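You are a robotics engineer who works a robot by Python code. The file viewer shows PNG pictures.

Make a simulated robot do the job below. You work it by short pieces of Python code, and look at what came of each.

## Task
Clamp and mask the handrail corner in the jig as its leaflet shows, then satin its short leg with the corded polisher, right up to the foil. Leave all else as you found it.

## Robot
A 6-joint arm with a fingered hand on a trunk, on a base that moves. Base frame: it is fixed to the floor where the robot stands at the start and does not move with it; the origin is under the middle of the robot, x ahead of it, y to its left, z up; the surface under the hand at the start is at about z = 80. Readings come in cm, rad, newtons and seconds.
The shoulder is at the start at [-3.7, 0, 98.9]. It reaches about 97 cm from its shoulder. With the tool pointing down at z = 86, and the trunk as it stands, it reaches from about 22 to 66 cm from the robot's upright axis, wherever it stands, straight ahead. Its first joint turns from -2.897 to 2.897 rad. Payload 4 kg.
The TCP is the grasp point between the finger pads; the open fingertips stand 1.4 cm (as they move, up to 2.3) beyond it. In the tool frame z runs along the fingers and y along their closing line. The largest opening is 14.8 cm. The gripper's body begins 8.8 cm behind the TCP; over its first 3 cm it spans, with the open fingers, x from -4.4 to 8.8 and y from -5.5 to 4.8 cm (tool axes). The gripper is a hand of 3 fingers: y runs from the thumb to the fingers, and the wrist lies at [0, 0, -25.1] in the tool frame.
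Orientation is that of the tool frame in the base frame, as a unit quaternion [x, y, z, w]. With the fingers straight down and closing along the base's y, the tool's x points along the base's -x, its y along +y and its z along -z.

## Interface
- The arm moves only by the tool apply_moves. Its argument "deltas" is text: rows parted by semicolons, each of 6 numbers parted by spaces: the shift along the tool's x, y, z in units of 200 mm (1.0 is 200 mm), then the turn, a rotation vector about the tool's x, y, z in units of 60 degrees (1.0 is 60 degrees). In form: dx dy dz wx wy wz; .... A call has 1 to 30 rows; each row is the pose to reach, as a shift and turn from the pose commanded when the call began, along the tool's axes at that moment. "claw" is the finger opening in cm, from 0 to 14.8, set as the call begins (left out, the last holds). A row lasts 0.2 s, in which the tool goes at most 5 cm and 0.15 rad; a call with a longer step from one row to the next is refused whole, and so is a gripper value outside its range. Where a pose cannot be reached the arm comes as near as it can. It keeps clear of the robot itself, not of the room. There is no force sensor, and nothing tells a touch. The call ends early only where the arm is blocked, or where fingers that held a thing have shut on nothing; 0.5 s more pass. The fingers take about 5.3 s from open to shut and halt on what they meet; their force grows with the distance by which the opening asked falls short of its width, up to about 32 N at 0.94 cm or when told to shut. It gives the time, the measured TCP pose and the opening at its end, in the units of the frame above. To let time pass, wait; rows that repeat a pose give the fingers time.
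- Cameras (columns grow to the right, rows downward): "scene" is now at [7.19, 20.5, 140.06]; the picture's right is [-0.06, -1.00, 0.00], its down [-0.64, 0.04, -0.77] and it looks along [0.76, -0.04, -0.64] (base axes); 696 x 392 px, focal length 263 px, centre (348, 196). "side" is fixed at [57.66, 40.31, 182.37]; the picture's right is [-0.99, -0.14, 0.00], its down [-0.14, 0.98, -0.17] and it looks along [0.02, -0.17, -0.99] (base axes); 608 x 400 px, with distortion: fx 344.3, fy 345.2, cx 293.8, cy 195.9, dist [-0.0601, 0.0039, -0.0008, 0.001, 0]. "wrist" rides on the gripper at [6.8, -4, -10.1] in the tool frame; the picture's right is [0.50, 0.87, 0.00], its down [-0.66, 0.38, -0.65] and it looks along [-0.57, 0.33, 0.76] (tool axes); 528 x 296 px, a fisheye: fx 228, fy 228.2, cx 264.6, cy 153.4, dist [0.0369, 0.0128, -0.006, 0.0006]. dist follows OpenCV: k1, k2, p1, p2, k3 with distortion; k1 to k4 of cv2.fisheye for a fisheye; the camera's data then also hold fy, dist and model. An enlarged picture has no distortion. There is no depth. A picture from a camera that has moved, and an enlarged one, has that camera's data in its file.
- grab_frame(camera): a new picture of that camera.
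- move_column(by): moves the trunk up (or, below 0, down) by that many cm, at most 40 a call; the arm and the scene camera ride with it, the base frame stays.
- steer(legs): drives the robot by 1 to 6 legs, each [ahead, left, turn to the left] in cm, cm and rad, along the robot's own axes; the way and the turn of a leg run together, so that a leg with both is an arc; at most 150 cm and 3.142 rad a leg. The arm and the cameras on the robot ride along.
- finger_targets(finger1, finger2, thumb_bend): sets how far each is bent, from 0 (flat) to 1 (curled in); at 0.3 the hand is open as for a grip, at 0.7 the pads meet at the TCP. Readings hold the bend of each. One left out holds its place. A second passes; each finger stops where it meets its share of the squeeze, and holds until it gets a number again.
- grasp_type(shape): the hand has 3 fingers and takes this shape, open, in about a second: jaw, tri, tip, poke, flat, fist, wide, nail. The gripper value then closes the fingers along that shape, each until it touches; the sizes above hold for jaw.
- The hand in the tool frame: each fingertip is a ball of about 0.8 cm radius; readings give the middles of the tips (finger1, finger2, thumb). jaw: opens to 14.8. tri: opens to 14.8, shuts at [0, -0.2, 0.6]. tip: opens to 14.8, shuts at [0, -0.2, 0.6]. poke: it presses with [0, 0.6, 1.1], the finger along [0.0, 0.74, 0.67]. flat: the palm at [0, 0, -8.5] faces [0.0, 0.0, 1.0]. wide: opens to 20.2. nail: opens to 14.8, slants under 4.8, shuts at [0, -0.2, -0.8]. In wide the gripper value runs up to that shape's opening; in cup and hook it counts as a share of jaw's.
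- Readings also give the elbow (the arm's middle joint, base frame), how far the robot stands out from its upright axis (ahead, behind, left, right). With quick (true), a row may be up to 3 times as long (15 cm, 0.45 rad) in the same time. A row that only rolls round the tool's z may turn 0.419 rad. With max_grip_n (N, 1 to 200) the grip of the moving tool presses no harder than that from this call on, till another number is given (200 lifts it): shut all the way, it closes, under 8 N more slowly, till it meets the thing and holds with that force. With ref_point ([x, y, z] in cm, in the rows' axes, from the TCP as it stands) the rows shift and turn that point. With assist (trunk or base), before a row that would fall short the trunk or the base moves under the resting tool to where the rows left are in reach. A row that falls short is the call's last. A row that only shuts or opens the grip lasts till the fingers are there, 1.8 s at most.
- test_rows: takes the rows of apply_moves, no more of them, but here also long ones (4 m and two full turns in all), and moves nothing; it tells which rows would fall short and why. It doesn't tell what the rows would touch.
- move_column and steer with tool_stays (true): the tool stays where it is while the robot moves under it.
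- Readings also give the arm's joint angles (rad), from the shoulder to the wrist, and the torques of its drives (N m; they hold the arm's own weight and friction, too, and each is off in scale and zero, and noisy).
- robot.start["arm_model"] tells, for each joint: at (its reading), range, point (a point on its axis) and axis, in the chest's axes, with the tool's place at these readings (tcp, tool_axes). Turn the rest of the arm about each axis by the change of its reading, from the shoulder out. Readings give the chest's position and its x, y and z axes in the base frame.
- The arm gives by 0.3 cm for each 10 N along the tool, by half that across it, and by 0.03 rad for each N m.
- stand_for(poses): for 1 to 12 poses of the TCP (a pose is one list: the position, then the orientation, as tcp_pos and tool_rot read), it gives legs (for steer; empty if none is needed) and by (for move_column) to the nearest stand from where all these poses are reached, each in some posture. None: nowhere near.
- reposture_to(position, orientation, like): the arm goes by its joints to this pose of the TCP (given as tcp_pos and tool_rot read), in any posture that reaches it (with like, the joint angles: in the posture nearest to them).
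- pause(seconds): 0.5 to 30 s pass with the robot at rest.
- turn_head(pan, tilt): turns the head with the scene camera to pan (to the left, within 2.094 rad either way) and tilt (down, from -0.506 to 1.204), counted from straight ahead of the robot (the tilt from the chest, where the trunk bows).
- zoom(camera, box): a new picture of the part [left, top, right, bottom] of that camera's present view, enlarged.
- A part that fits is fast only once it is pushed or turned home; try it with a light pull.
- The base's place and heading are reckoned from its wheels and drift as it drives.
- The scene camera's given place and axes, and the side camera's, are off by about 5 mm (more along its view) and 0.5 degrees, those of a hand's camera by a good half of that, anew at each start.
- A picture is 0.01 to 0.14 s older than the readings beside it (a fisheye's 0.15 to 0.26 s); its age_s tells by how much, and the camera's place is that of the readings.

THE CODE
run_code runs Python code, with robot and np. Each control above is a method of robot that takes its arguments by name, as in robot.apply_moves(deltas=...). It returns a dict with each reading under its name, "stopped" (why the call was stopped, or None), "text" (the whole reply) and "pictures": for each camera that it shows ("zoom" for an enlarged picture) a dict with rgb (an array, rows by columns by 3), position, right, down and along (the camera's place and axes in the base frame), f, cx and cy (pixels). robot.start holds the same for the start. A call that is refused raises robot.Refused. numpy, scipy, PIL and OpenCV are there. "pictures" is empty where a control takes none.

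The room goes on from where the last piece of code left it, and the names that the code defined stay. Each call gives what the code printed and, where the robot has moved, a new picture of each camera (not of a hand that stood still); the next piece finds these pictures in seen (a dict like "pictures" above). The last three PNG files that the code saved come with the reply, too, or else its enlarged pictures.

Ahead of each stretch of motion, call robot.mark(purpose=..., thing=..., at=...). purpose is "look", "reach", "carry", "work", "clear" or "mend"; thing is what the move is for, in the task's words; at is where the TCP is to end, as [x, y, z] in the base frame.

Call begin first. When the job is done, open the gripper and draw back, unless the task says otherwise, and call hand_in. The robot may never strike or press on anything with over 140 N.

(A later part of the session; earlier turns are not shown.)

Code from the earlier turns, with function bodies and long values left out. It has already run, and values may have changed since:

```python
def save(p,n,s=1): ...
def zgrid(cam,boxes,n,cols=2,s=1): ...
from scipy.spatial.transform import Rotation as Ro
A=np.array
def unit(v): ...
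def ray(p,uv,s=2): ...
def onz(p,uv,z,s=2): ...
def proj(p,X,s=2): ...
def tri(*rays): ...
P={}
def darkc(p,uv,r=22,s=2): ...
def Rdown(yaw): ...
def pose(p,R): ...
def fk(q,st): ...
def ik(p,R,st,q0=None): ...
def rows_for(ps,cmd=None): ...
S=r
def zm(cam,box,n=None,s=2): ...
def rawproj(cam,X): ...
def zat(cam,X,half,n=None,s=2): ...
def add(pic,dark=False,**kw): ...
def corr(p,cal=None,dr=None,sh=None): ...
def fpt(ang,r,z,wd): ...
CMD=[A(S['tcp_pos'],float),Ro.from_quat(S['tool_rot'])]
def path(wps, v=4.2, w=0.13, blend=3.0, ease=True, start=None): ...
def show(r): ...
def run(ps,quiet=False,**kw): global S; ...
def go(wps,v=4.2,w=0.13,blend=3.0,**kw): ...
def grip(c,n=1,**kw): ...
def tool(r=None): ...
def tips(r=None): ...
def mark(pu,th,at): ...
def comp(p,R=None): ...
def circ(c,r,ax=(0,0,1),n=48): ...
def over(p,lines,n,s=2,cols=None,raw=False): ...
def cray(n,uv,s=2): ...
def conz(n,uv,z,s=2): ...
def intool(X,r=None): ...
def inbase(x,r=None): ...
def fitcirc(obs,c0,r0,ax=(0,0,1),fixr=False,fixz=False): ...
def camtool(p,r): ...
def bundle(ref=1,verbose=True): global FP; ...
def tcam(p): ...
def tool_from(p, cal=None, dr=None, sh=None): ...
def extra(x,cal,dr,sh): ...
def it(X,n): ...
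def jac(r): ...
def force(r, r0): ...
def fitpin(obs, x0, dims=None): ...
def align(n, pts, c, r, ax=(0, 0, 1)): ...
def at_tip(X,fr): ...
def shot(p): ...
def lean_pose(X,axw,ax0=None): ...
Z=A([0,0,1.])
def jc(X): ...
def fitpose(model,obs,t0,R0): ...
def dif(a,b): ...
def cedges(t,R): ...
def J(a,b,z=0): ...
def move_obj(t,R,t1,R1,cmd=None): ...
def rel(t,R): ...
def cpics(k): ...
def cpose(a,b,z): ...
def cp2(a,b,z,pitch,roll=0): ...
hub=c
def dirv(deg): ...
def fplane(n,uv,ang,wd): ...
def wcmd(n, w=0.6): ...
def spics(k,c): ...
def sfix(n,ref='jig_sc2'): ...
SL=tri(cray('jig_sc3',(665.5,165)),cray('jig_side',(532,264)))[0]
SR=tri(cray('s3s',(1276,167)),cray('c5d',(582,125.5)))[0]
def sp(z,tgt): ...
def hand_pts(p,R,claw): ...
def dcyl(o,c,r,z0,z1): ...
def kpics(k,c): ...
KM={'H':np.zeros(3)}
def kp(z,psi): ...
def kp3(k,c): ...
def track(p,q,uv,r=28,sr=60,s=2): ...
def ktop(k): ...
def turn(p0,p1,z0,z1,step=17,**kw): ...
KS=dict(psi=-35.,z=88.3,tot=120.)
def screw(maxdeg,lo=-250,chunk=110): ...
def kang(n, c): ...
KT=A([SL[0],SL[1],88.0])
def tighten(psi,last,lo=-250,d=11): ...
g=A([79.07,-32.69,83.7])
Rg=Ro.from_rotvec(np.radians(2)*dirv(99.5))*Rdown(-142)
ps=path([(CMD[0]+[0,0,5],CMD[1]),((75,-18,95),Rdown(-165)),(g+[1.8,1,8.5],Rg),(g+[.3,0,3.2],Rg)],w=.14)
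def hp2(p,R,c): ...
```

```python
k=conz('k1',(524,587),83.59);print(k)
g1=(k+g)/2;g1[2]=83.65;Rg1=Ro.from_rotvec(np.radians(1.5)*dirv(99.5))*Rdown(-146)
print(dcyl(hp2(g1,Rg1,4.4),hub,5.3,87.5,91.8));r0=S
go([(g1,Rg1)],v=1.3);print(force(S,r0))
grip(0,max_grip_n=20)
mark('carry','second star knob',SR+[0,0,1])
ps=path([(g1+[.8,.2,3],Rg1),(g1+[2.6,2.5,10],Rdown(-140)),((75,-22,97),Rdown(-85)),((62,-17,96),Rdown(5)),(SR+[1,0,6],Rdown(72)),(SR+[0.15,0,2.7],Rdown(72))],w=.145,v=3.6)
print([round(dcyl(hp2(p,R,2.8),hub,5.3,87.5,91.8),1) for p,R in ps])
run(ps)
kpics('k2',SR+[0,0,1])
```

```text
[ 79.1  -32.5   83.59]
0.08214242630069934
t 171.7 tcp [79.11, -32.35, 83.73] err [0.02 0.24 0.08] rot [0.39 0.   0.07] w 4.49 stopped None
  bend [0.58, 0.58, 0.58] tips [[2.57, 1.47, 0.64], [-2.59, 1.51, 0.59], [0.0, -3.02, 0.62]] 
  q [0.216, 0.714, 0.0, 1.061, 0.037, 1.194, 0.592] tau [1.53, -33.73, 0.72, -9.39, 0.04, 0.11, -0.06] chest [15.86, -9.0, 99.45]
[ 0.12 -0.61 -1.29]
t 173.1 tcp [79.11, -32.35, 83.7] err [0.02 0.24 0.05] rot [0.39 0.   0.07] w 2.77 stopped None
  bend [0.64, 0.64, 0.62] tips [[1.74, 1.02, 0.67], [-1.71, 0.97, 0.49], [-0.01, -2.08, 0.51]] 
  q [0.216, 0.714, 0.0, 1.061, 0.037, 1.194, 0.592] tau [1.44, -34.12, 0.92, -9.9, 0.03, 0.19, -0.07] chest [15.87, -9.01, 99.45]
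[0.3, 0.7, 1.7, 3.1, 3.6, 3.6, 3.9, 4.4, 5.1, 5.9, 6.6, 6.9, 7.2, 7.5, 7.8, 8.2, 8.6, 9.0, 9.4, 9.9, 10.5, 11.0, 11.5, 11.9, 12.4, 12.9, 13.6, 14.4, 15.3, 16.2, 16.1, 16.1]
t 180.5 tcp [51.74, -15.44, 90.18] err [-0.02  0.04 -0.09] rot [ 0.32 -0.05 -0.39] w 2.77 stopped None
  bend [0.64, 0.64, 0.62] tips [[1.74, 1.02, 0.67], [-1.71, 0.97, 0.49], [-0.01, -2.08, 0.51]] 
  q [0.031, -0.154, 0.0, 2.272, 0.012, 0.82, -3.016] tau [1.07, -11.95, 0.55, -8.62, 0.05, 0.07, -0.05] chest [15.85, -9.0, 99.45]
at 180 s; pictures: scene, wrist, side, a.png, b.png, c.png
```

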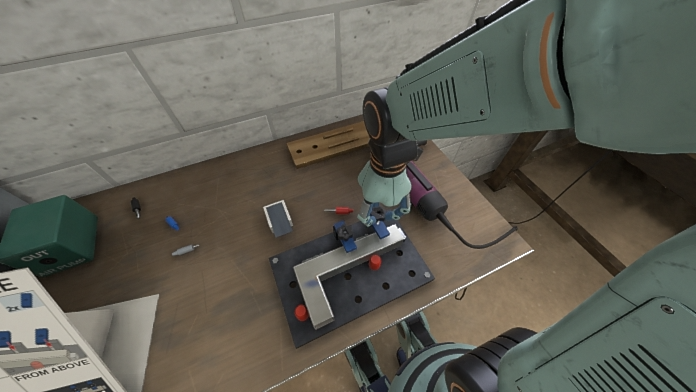

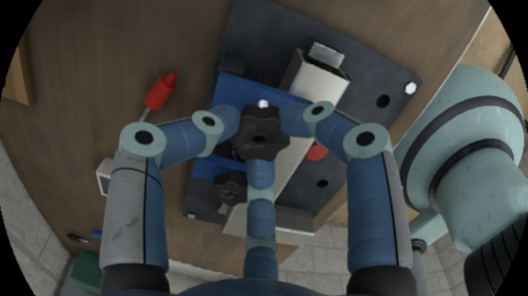

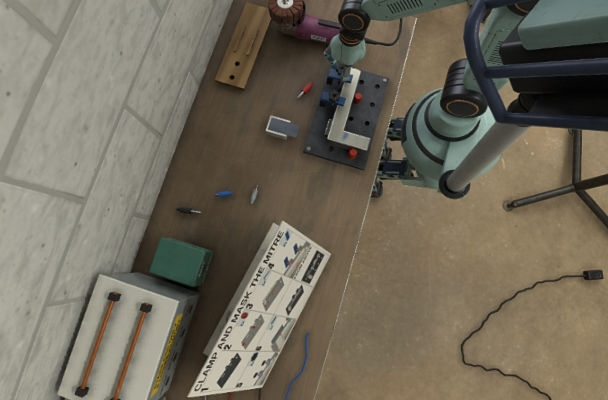

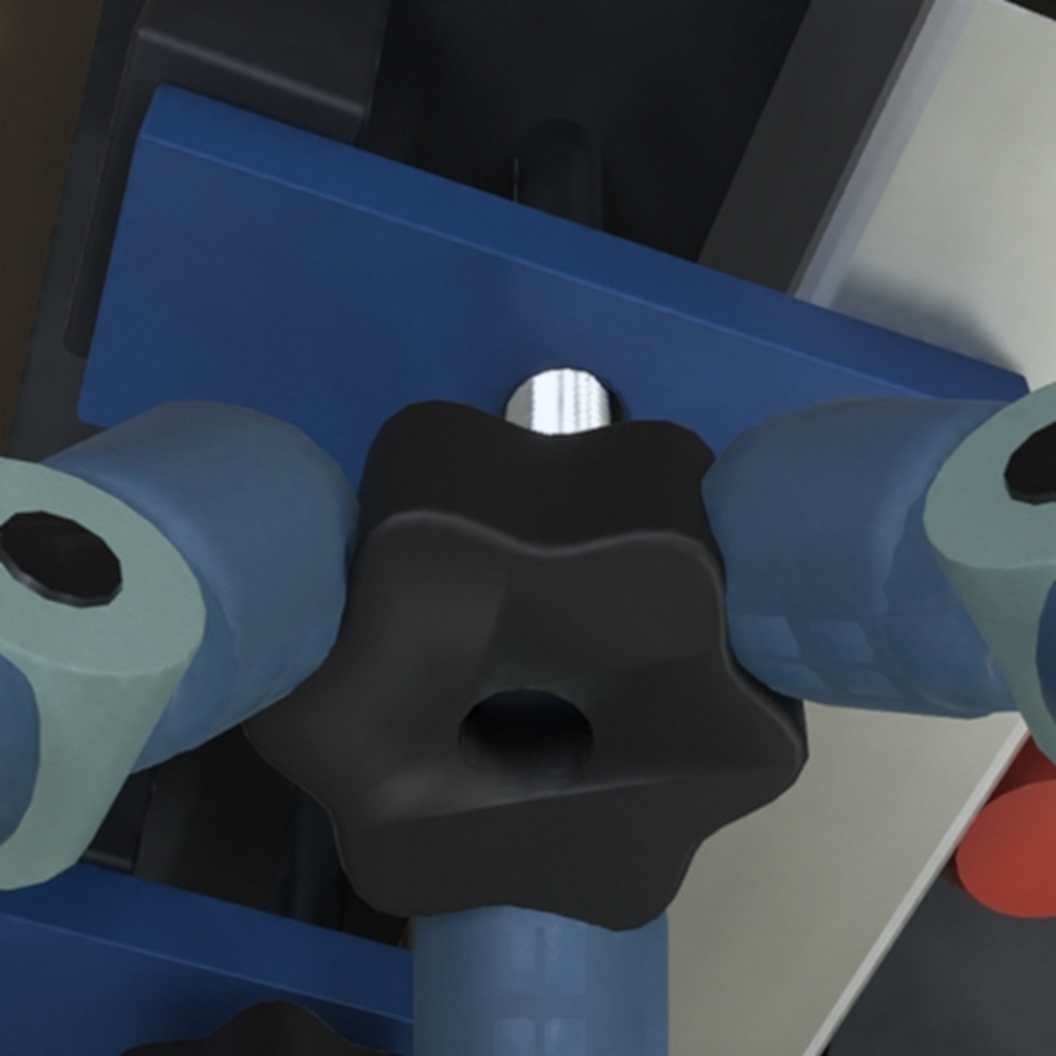

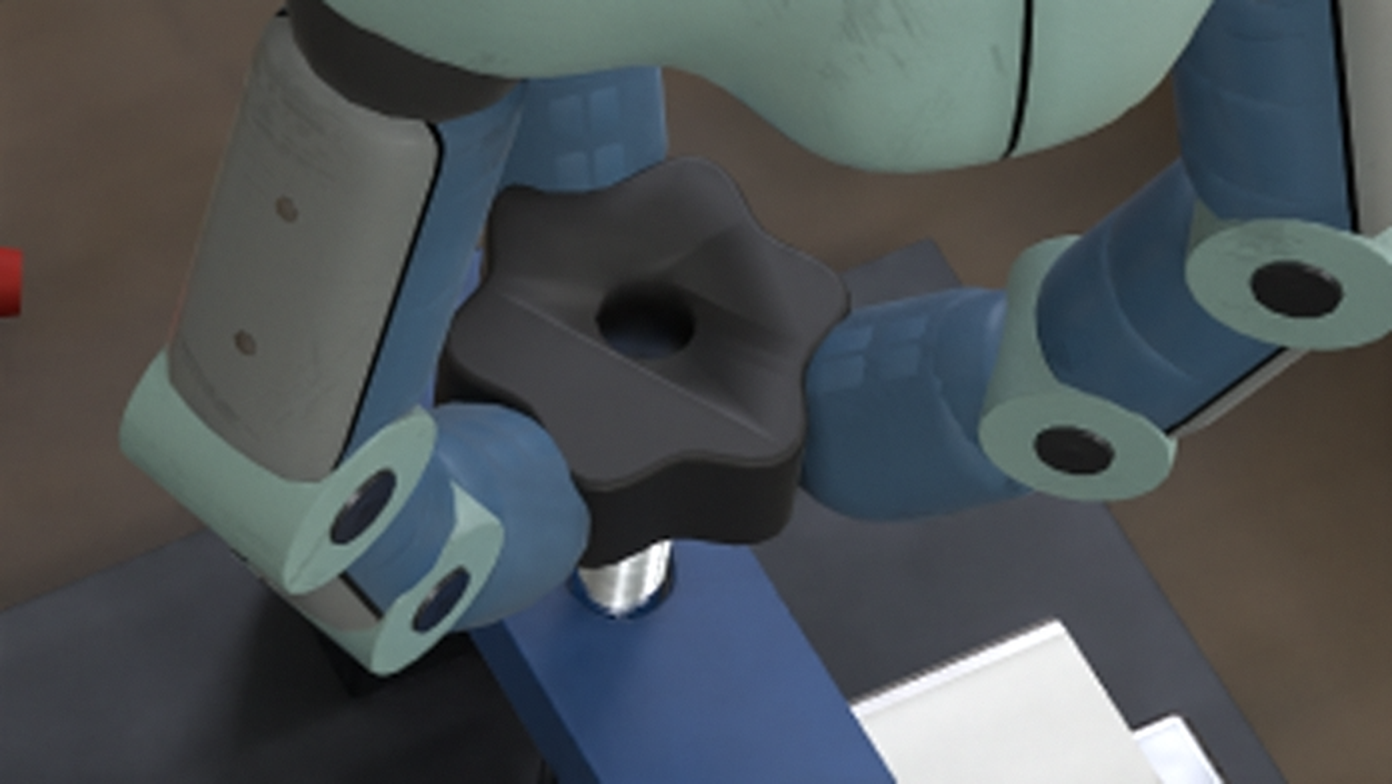

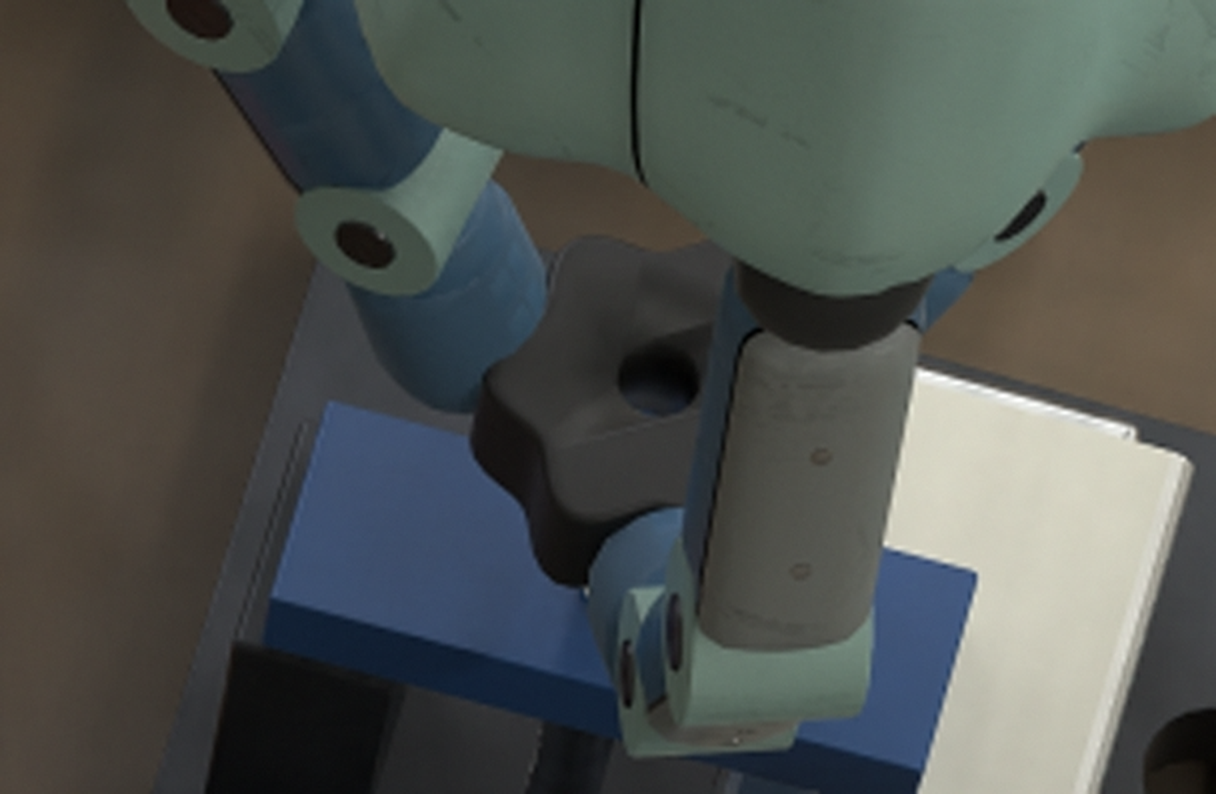

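```python
K,e=tri(cray('k2s',(646,321)),cray('k2d',(659,380)));print(K,e,SR)
a,b=fitpose(KM,{'k2':dict(H=(526,735),V0=(548,550),V1=(732,661),V2=(698,845),V3=(504,906),V4=(327,808),V5=(334,628))},K,Ro.from_euler('z',277,degrees=True));print(a,b.apply(Z),b.as_euler('ZYX',degrees=True),it(a,'k2'))
a2,b2=fitpose(KM,{'k2s':dict(H=(646,321),V0=(762,231),V1=(803,377),V2=(680,457),V3=(526,404),V4=(488,268),V5=(606,189)),'k2d':dict(H=(659,380),V4=(541,441),V3=(658,508))},K,b);print(a2,b2.apply(Z),b2.as_euler('ZYX',degrees=True))
print('stud in wrist',conz('k2',(558,412),86.05),'knob',conz('k2',(526,735),K[2]))
```

```text
[ 51.75 -15.41  90.15] [0.01, 0.01] [ 51.61 -15.48  87.57]
res [-2.  6. -1. -3.  1.  3.  0. -4.  0. -0.  0.  1.  1. -1.]
[ 51.8  -15.34  89.88] [ 0.   -0.02  1.  ] [-84.5    1.38  -0.15] [-0.15 -0.01  0.38]
res [-2. -1.  1.  9.  1. -2.  3.  3. -5.  2. -3.  1. -0. -1.  1. -1. -3. -2.  0. -4.]
[ 51.74 -15.38  90.22] [ 0.02 -0.07  1.  ] [-84.24   4.05  -0.69]
stud in wrist [ 51.65 -15.63  86.05] knob [ 51.83 -15.59  90.15]
at 180 s; pictures: none, as the robot has not moved
```

```python
kc=CMD[0]+A([-.13,-.10,0]);kz=CMD[0][2]-K[2];r0=S
run([kp(z,ps_) for z,ps_ in((89.95,70),(89.75,69),(89.6,69),(89.4,69),(89.2,69),(89.0,69))]);print(force(S,r0))
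kp3('k4',SR+[0,0,1])
a,s1=track(P['k2s'],P['k4s'],(646,321),r=50);b,s2=track(P['k2d'],P['k4d'],(659,380),r=40);print(tri(cray('k4s',a),cray('k4d',b)),s1,s2)
```

```text
t 182.1 tcp [51.6, -15.55, 89.08] err [-0.03  0.03 -0.04] rot [ 0.    0.   -0.19] w 2.77 stopped None
  bend [0.64, 0.64, 0.62] tips [[1.74, 1.02, 0.67], [-1.71, 0.97, 0.49], [-0.01, -2.08, 0.51]] 
  q [0.033, -0.131, 0.0, 2.292, 0.014, 0.78, -2.972] tau [0.99, -12.42, 0.71, -8.61, -0.03, 0.05, -0.06] chest [15.86, -9.0, 99.45]
[-0.53  0.19  1.32]
(array([ 51.82, -15.7 ,  88.57]), [0.01, 0.01]) 0.99 0.85
at 182 s; pictures: scene, wrist, side, a.png, b.png, c.png
```

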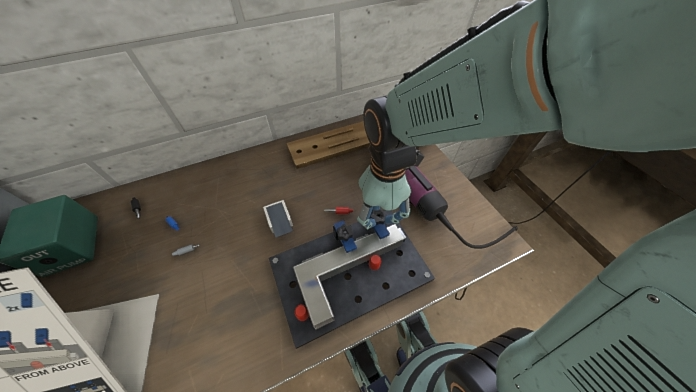

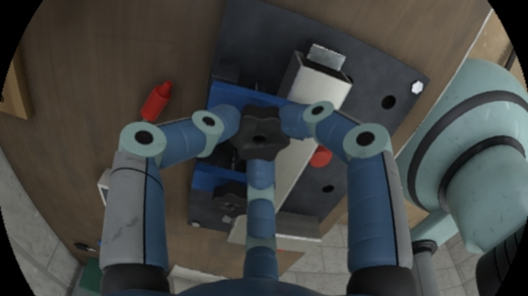

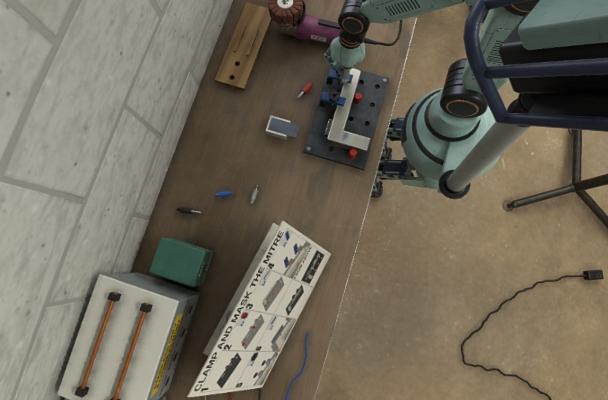

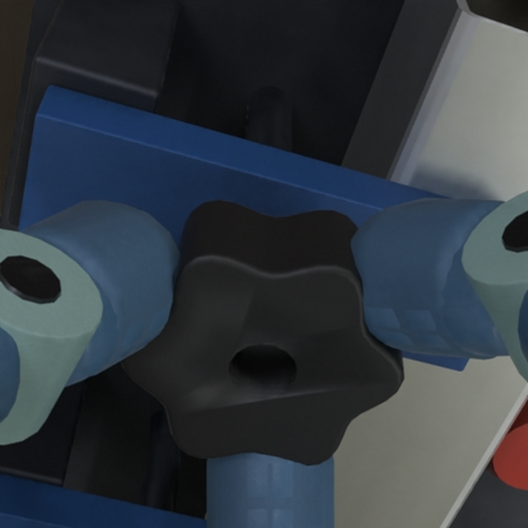

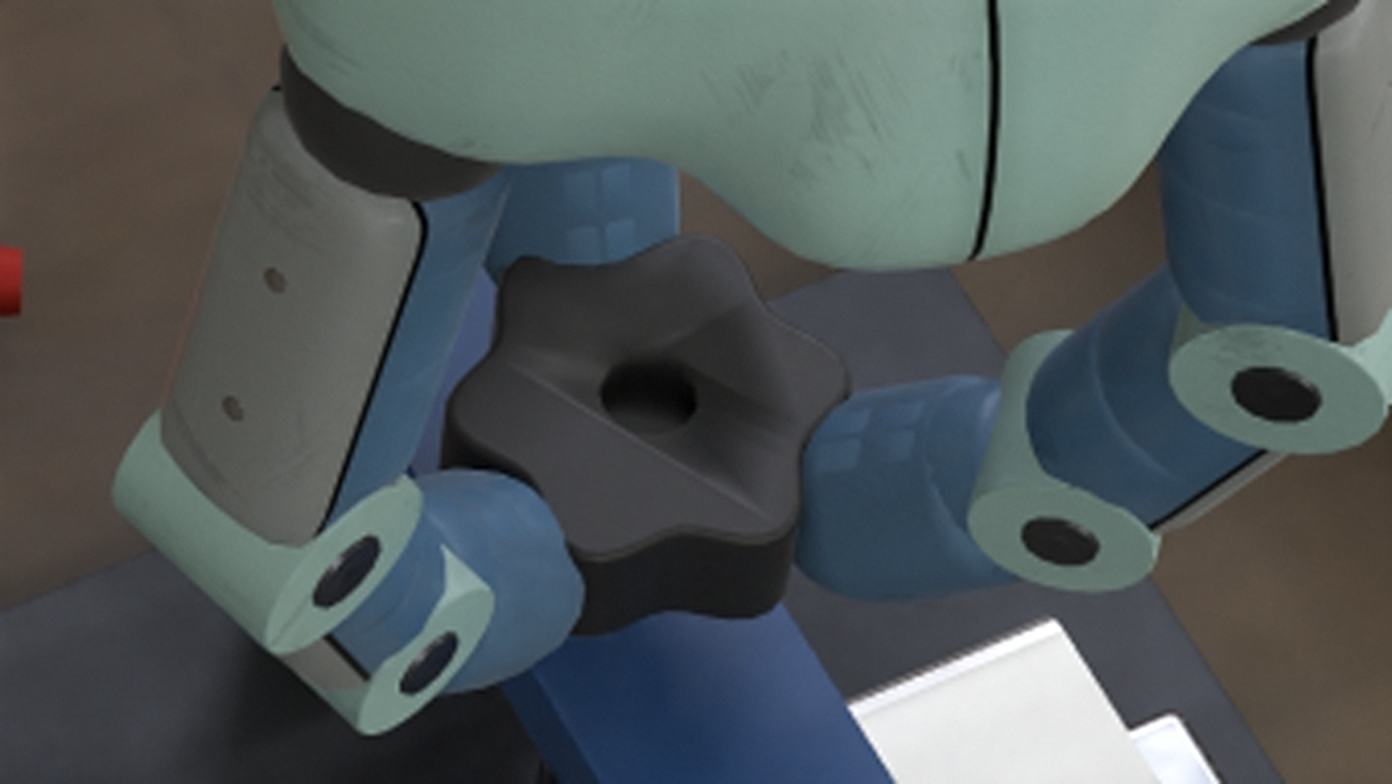

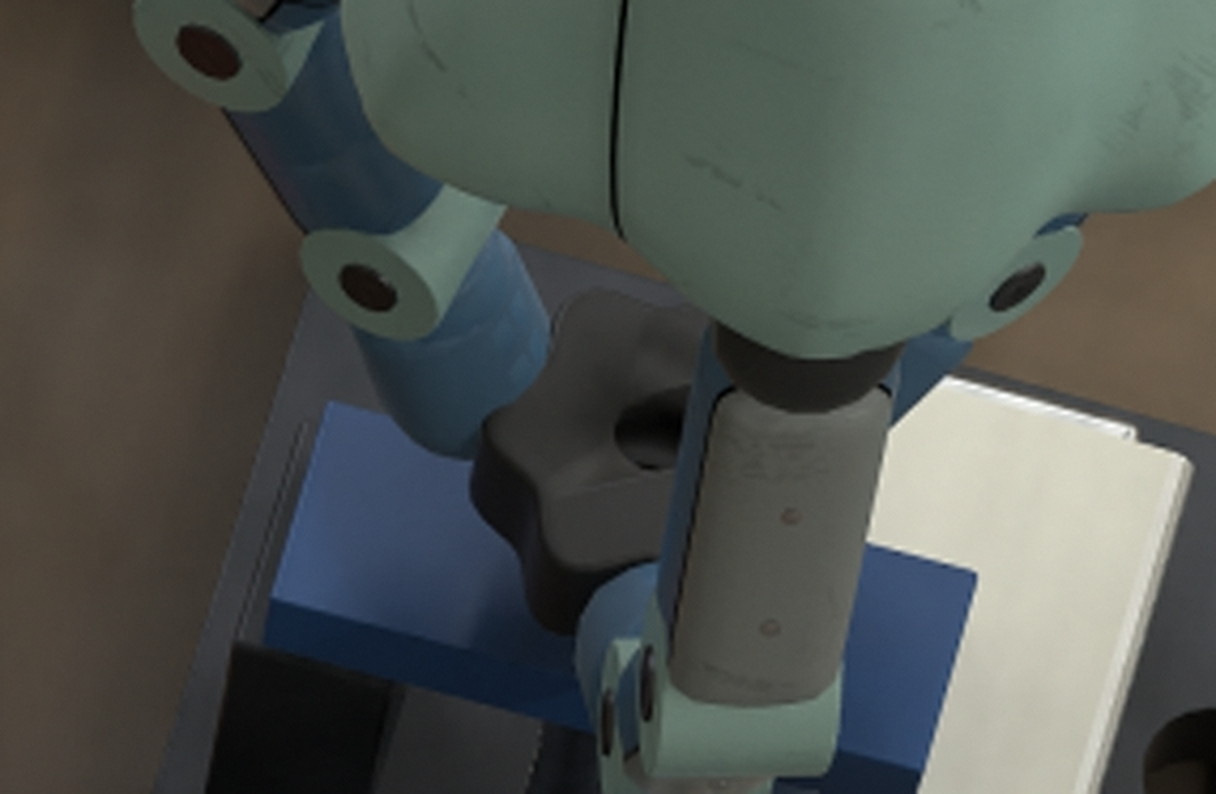

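```python
print(tri(cray('k4s',(648,396)),cray('k4d',(656,431))))
mark('work','second star knob',SR+[0,0,.5])
run([kp(z,69) for z in(88.8,88.6,88.4)]);print(force(S,r0))
P['k5s']=zat('scene',SR+[0,0,1],3.5);sfix('k5s')
KS=dict(psi=69.,z=88.33,tot=0.)
print(screw(333,lo=-264,chunk=333))
kp3('k6',SR+[0,0,1]);save(P['k5s'],'c.png',2)
```

```text
(array([ 51.64, -15.5 ,  89.  ]), [0.01, 0.01])
t 183.0 tcp [51.57, -15.52, 88.57] err [-0.06  0.06  0.05] rot [ 0.    0.   -0.19] w 2.78 stopped None
  bend [0.64, 0.64, 0.62] tips [[1.74, 1.02, 0.67], [-1.71, 0.97, 0.49], [-0.01, -2.08, 0.51]] 
  q [0.033, -0.126, 0.0, 2.297, 0.016, 0.768, -2.974] tau [1.08, -10.87, 1.0, -6.54, 0.09, 0.17, -0.04] chest [15.86, -9.01, 99.45]
[-1.98  0.37 -3.24]
333.0 psi -264.0 tcp [51.56, -15.59, 88.44] w 2.83 tau7 0.04 lag 0.4 F [ 0.6   4.27 -4.72]
False
at 187 s; pictures: scene, wrist, side, a.png, b.png, c.png
```

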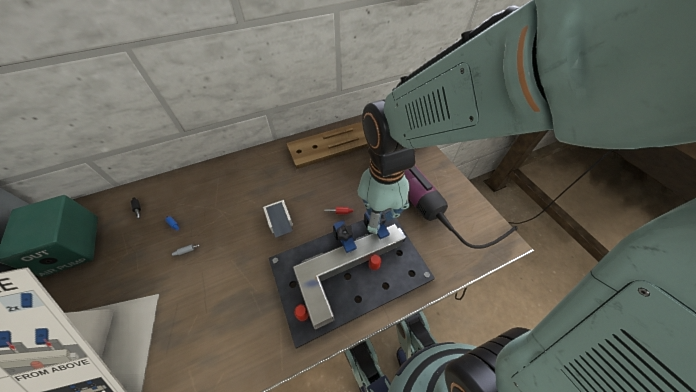

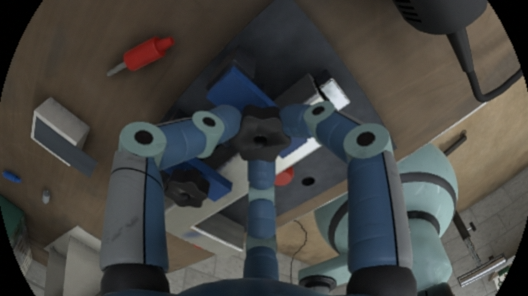

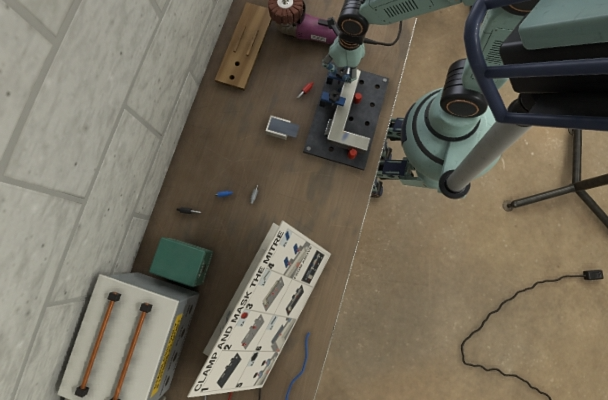

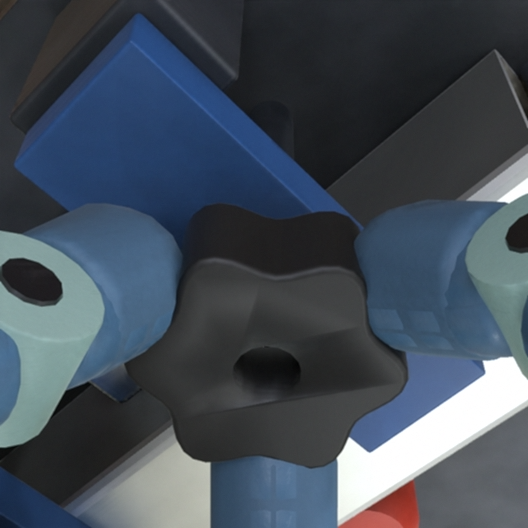

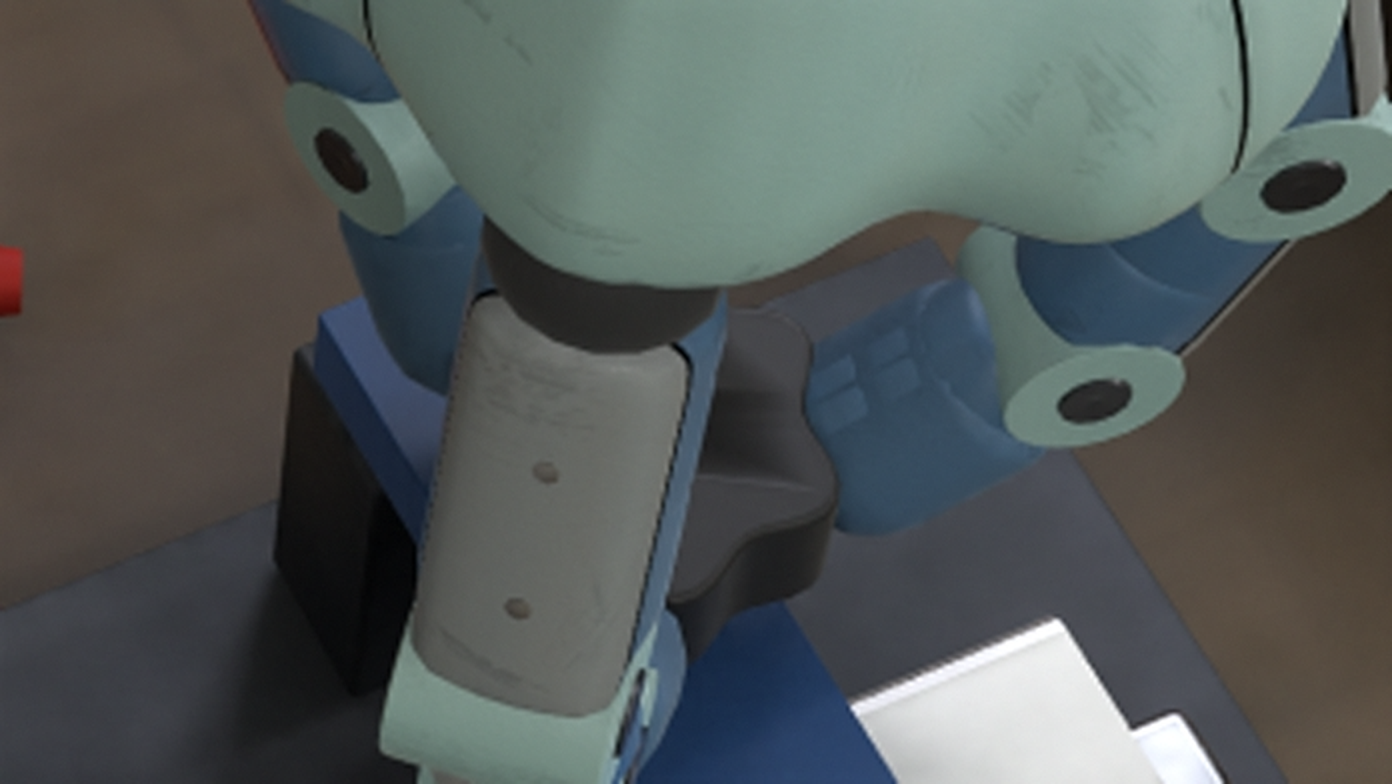

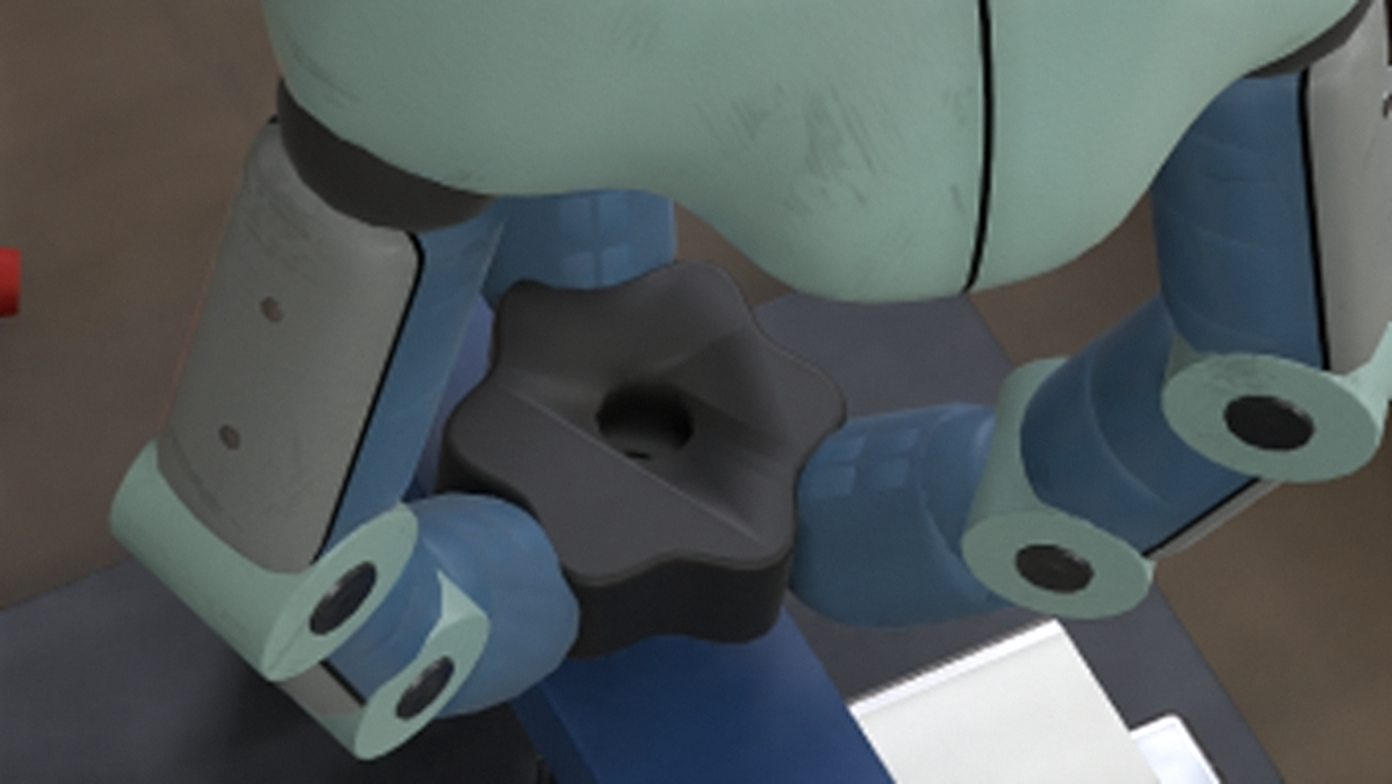

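```python
kc=kc+[0,-.04,0]
grip(4.6,quiet=True);turn(-264,30,KS['z'],KS['z']-.17,step=23.5,quiet=True);KS.update(psi=30.,z=KS['z']-.17)
grip(0,max_grip_n=25,quiet=True);KS['z']-=.05
print(screw(294+600,lo=-264,chunk=300))
kp3('k7',SR+[0,0,1])
```

```text
627.0 psi -264.0 tcp [51.64, -15.61, 87.99] w 2.67 tau7 0.0 lag -0.3 F [-1.05  5.68  5.87]
927.0 psi -264.0 tcp [51.54, -15.58, 87.88] w 2.65 tau7 -0.01 lag -0.0 F [-5.63  3.27  7.18]
1227.0 psi -264.0 tcp [51.68, -15.6, 87.86] w 2.8 tau7 -0.02 lag -0.8 F [-3.92  3.73  5.23]
False
at 215 s; pictures: scene, wrist, side, a.png, b.png, c.png
```

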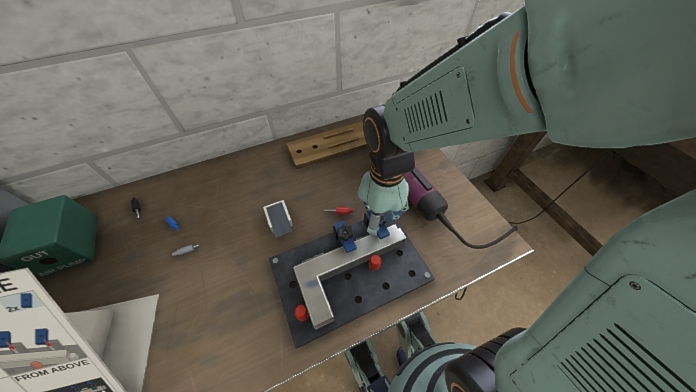

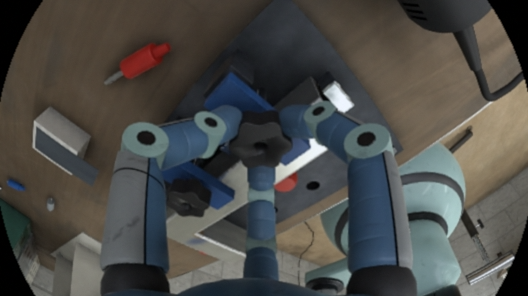

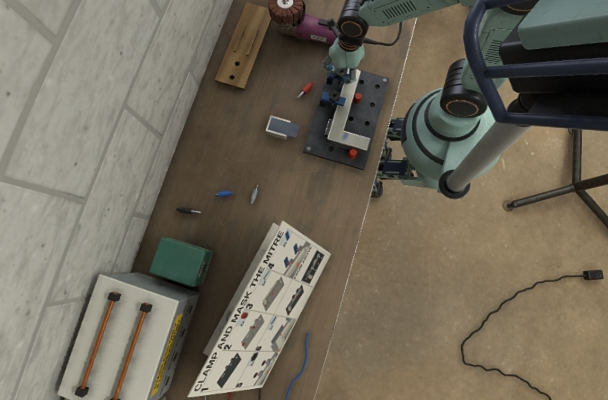

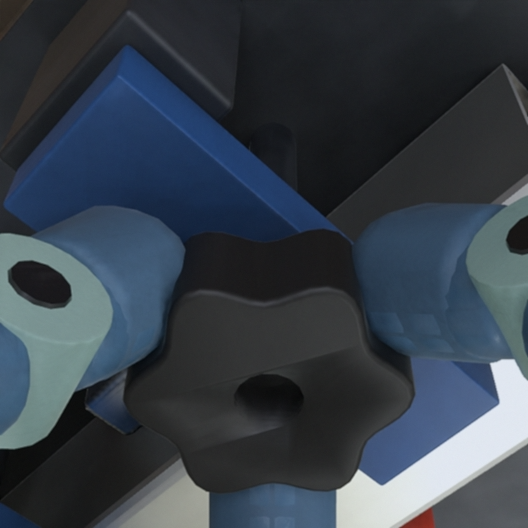

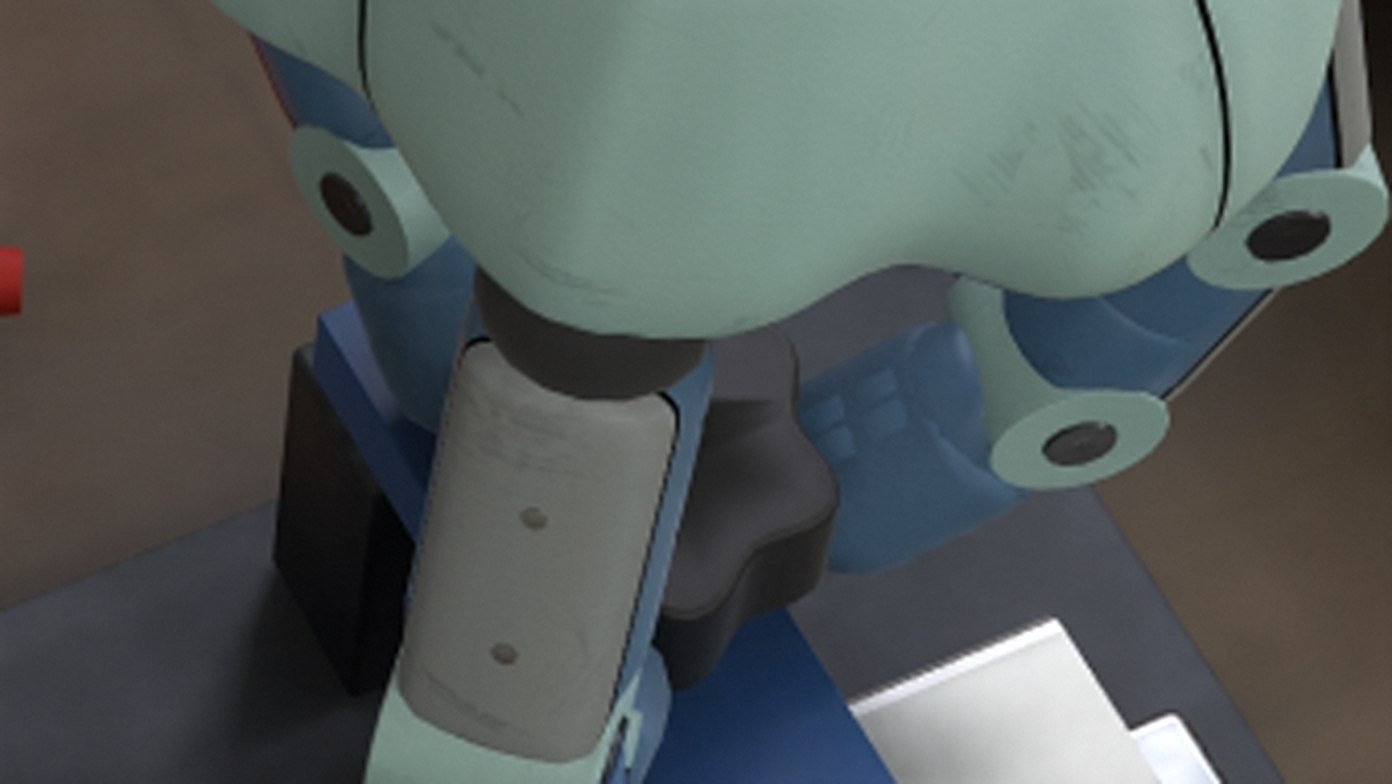

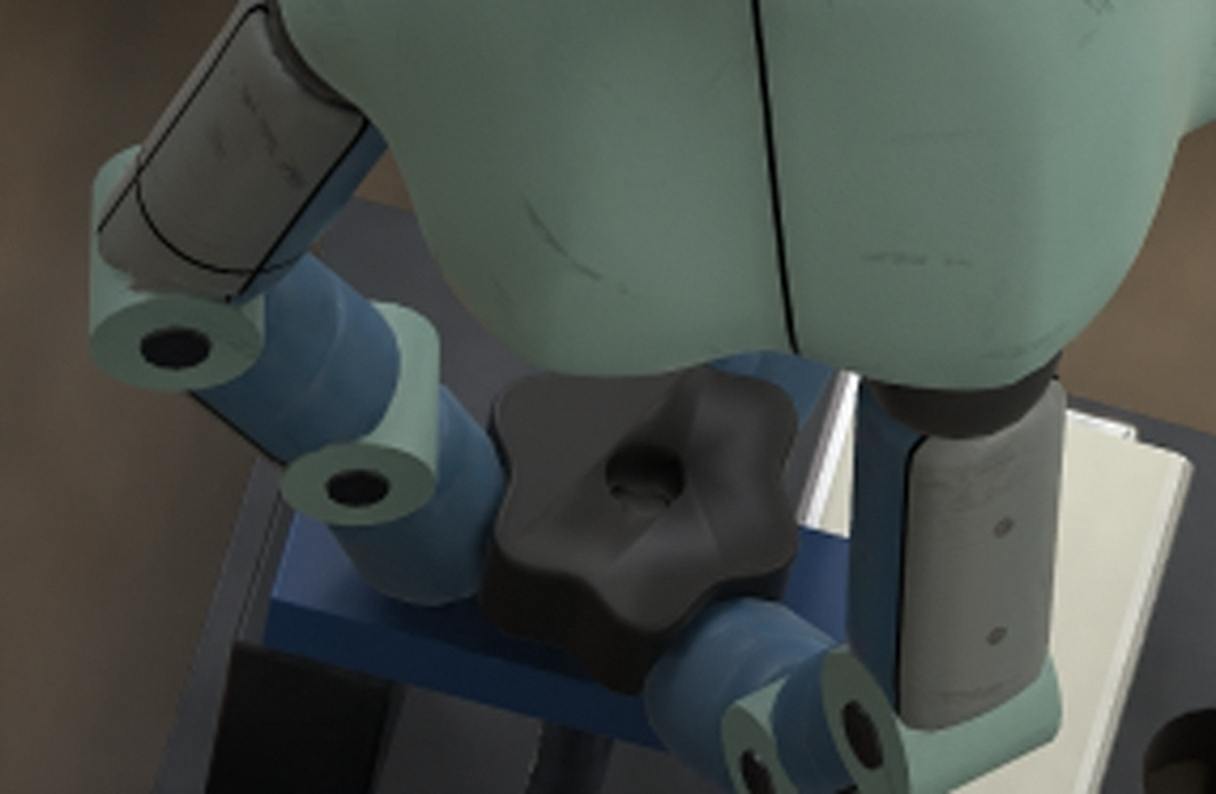

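```python
o,d=cray('k7d',(645,478));print('knob top z',(o+d*((SR[1]-o[1])/d[1])))
KT=A([SR[0],SR[1],88.0])
grip(4.6,quiet=True);turn(-264,36,KS['z'],KS['z'],step=23.5,quiet=True);KS.update(psi=36.)
grip(0,max_grip_n=200,quiet=True)
t=screw(160,lo=-264,chunk=160) or screw(140,lo=-264,chunk=47)
kp3('k7',SR+[0,0,1]);print(t,kang('k7',KT))
```

```text
knob top z [ 51.63 -15.48  88.12]
1387.0 psi -124.0 tcp [51.74, -15.51, 87.63] w 2.49 tau7 -0.01 lag -0.4 F [-3.11  0.34  9.33]
1434.0 psi -171.0 tcp [51.76, -15.46, 87.62] w 2.49 tau7 -0.01 lag 0.3 F [-2.96  1.86 10.02]
1481.0 psi -218.0 tcp [51.64, -15.43, 87.59] w 2.49 tau7 0.03 lag -0.6 F [-3.42  0.43 10.39]
1527.0 psi -264.0 tcp [51.7, -15.19, 87.7] w 2.47 tau7 0.3 lag -10.6 F [-5.55 -6.3  10.15]
True (53, 1.83)
at 226 s; pictures: scene, wrist, side, a.png, b.png, c.png
```

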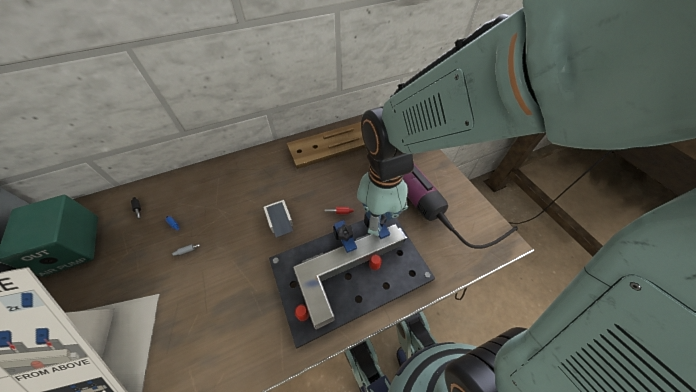

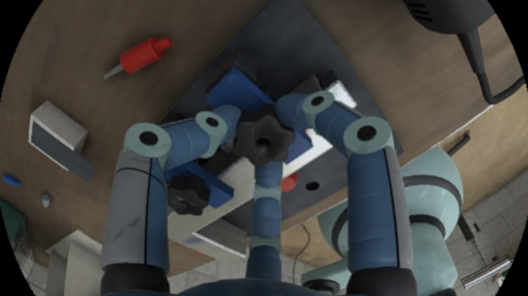

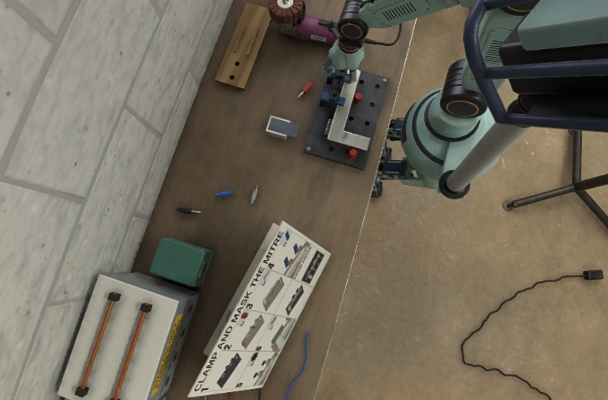

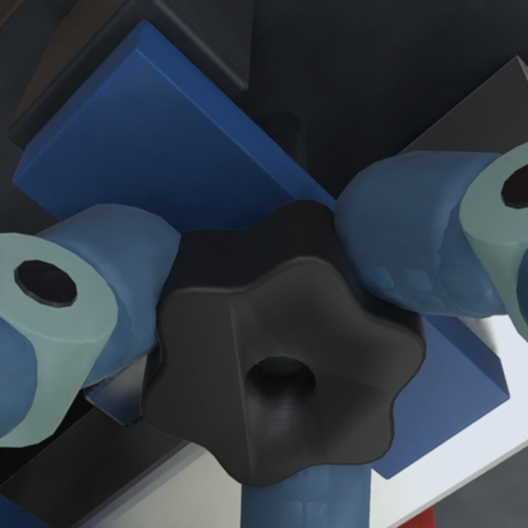

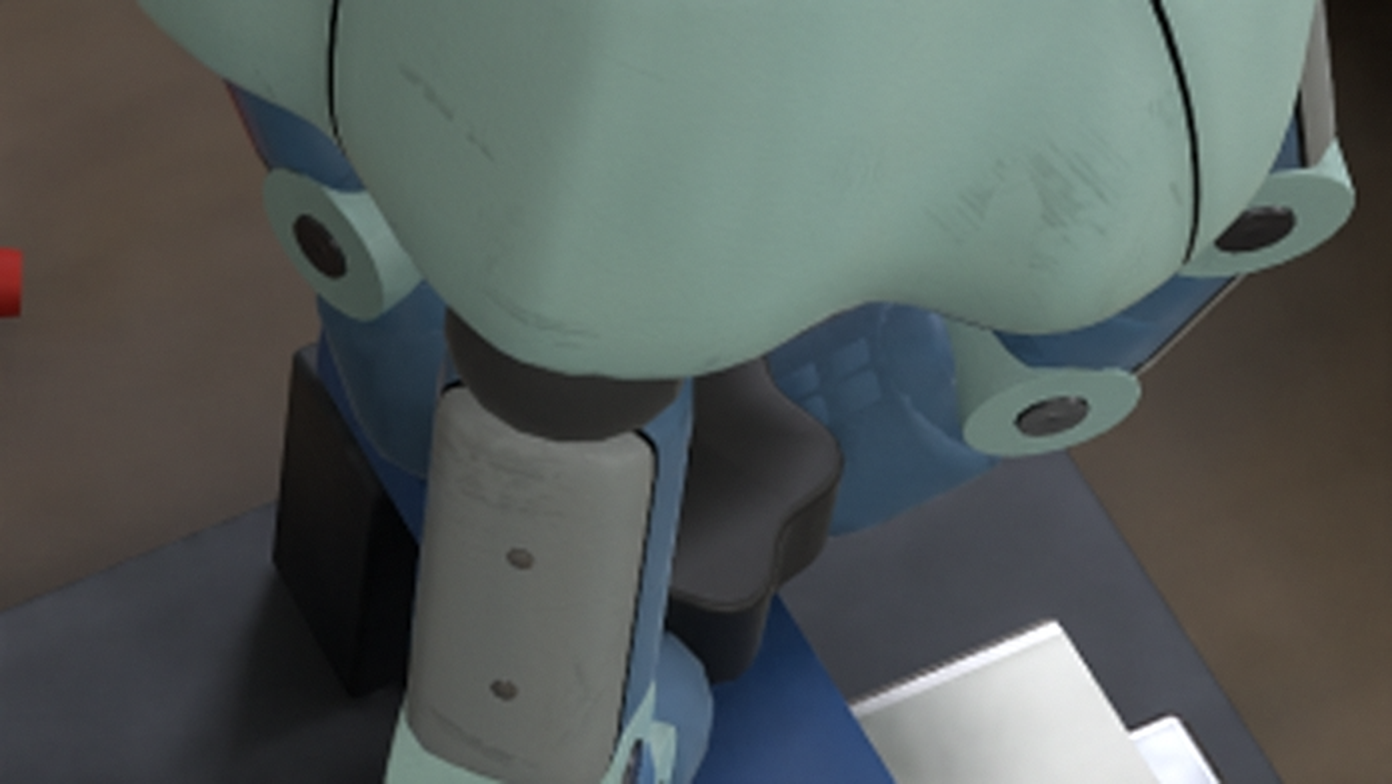

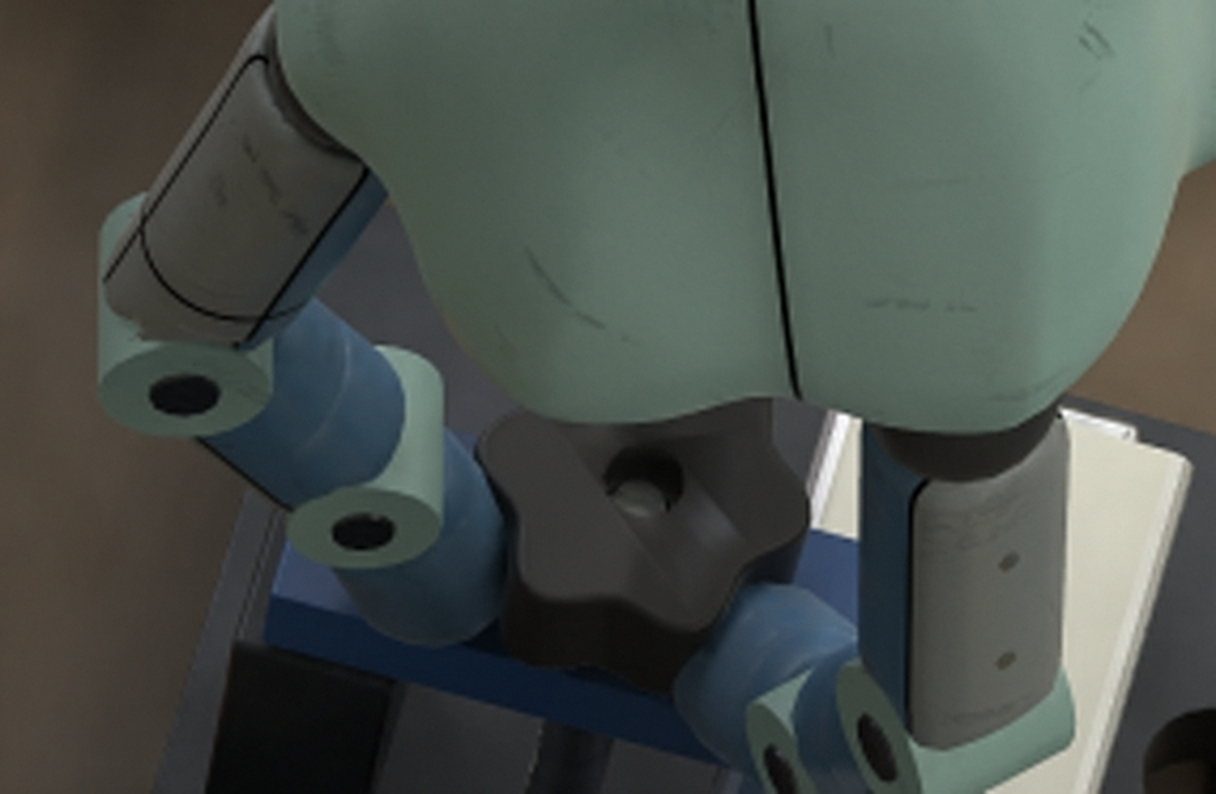

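```python
grip(4.6,quiet=True);turn(-264,-127,KS['z'],KS['z']+.05,step=23.5,quiet=True);KS['z']+=.05
P['kk']=zm('wrist',[205,65,315,175]);wcmd('kk',0);print(kang('kk',KT))
grip(0,max_grip_n=200,quiet=True);KS['z']-=.08
turn(-127,-177,KS['z'],KS['z'],step=8)
P['kk']=zm('wrist',[205,65,315,175]);wcmd('kk',0);a=kang('kk',KT);print(a)
psi,last=tighten(-177,a[0],lo=-235)
kp3('k12',SR+[0,0,1])
```

```text
(57, 1.99)
t 232.3 tcp [51.24, -15.4, 87.56] err [-0.39  0.22 -0.11] rot [ 0.35 -0.11  1.59] w 2.57 stopped None
  bend [0.63, 0.66, 0.63] tips [[2.26, 0.29, 0.51], [-0.97, 1.59, 0.4], [0.07, -1.83, 0.57]] 
  q [0.037, -0.108, 0.0, 2.316, 0.021, 0.735, 1.285] tau [0.37, -13.88, 0.82, -14.17, 0.79, -2.36, 0.56] chest [15.63, -8.96, 99.52]
(33, 2.13)
-188 knob 24 1.97 moved 9 tau [1.71, -14.49, 0.47, -13.77, 0.36, -2.19, 0.71] w 2.61 [51.25, -15.44, 87.59]
-199 knob 18 1.99 moved 6 tau [3.67, -16.41, 0.76, -16.08, -0.2, -2.92, 0.72] w 2.61 [51.36, -15.25, 87.57]
-210 knob 56 1.05 moved 22 tau [1.65, -16.66, 0.79, -8.68, -0.42, 0.9, 0.07] w 2.62 [51.74, -15.42, 87.48]
-221 knob 16 1.88 moved -20 tau [2.59, -16.7, 0.89, -5.92, -0.51, 1.74, 0.25] w 2.56 [51.88, -15.5, 87.49]
at 236 s; pictures: scene, wrist, side, a.png, b.png, c.png
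```

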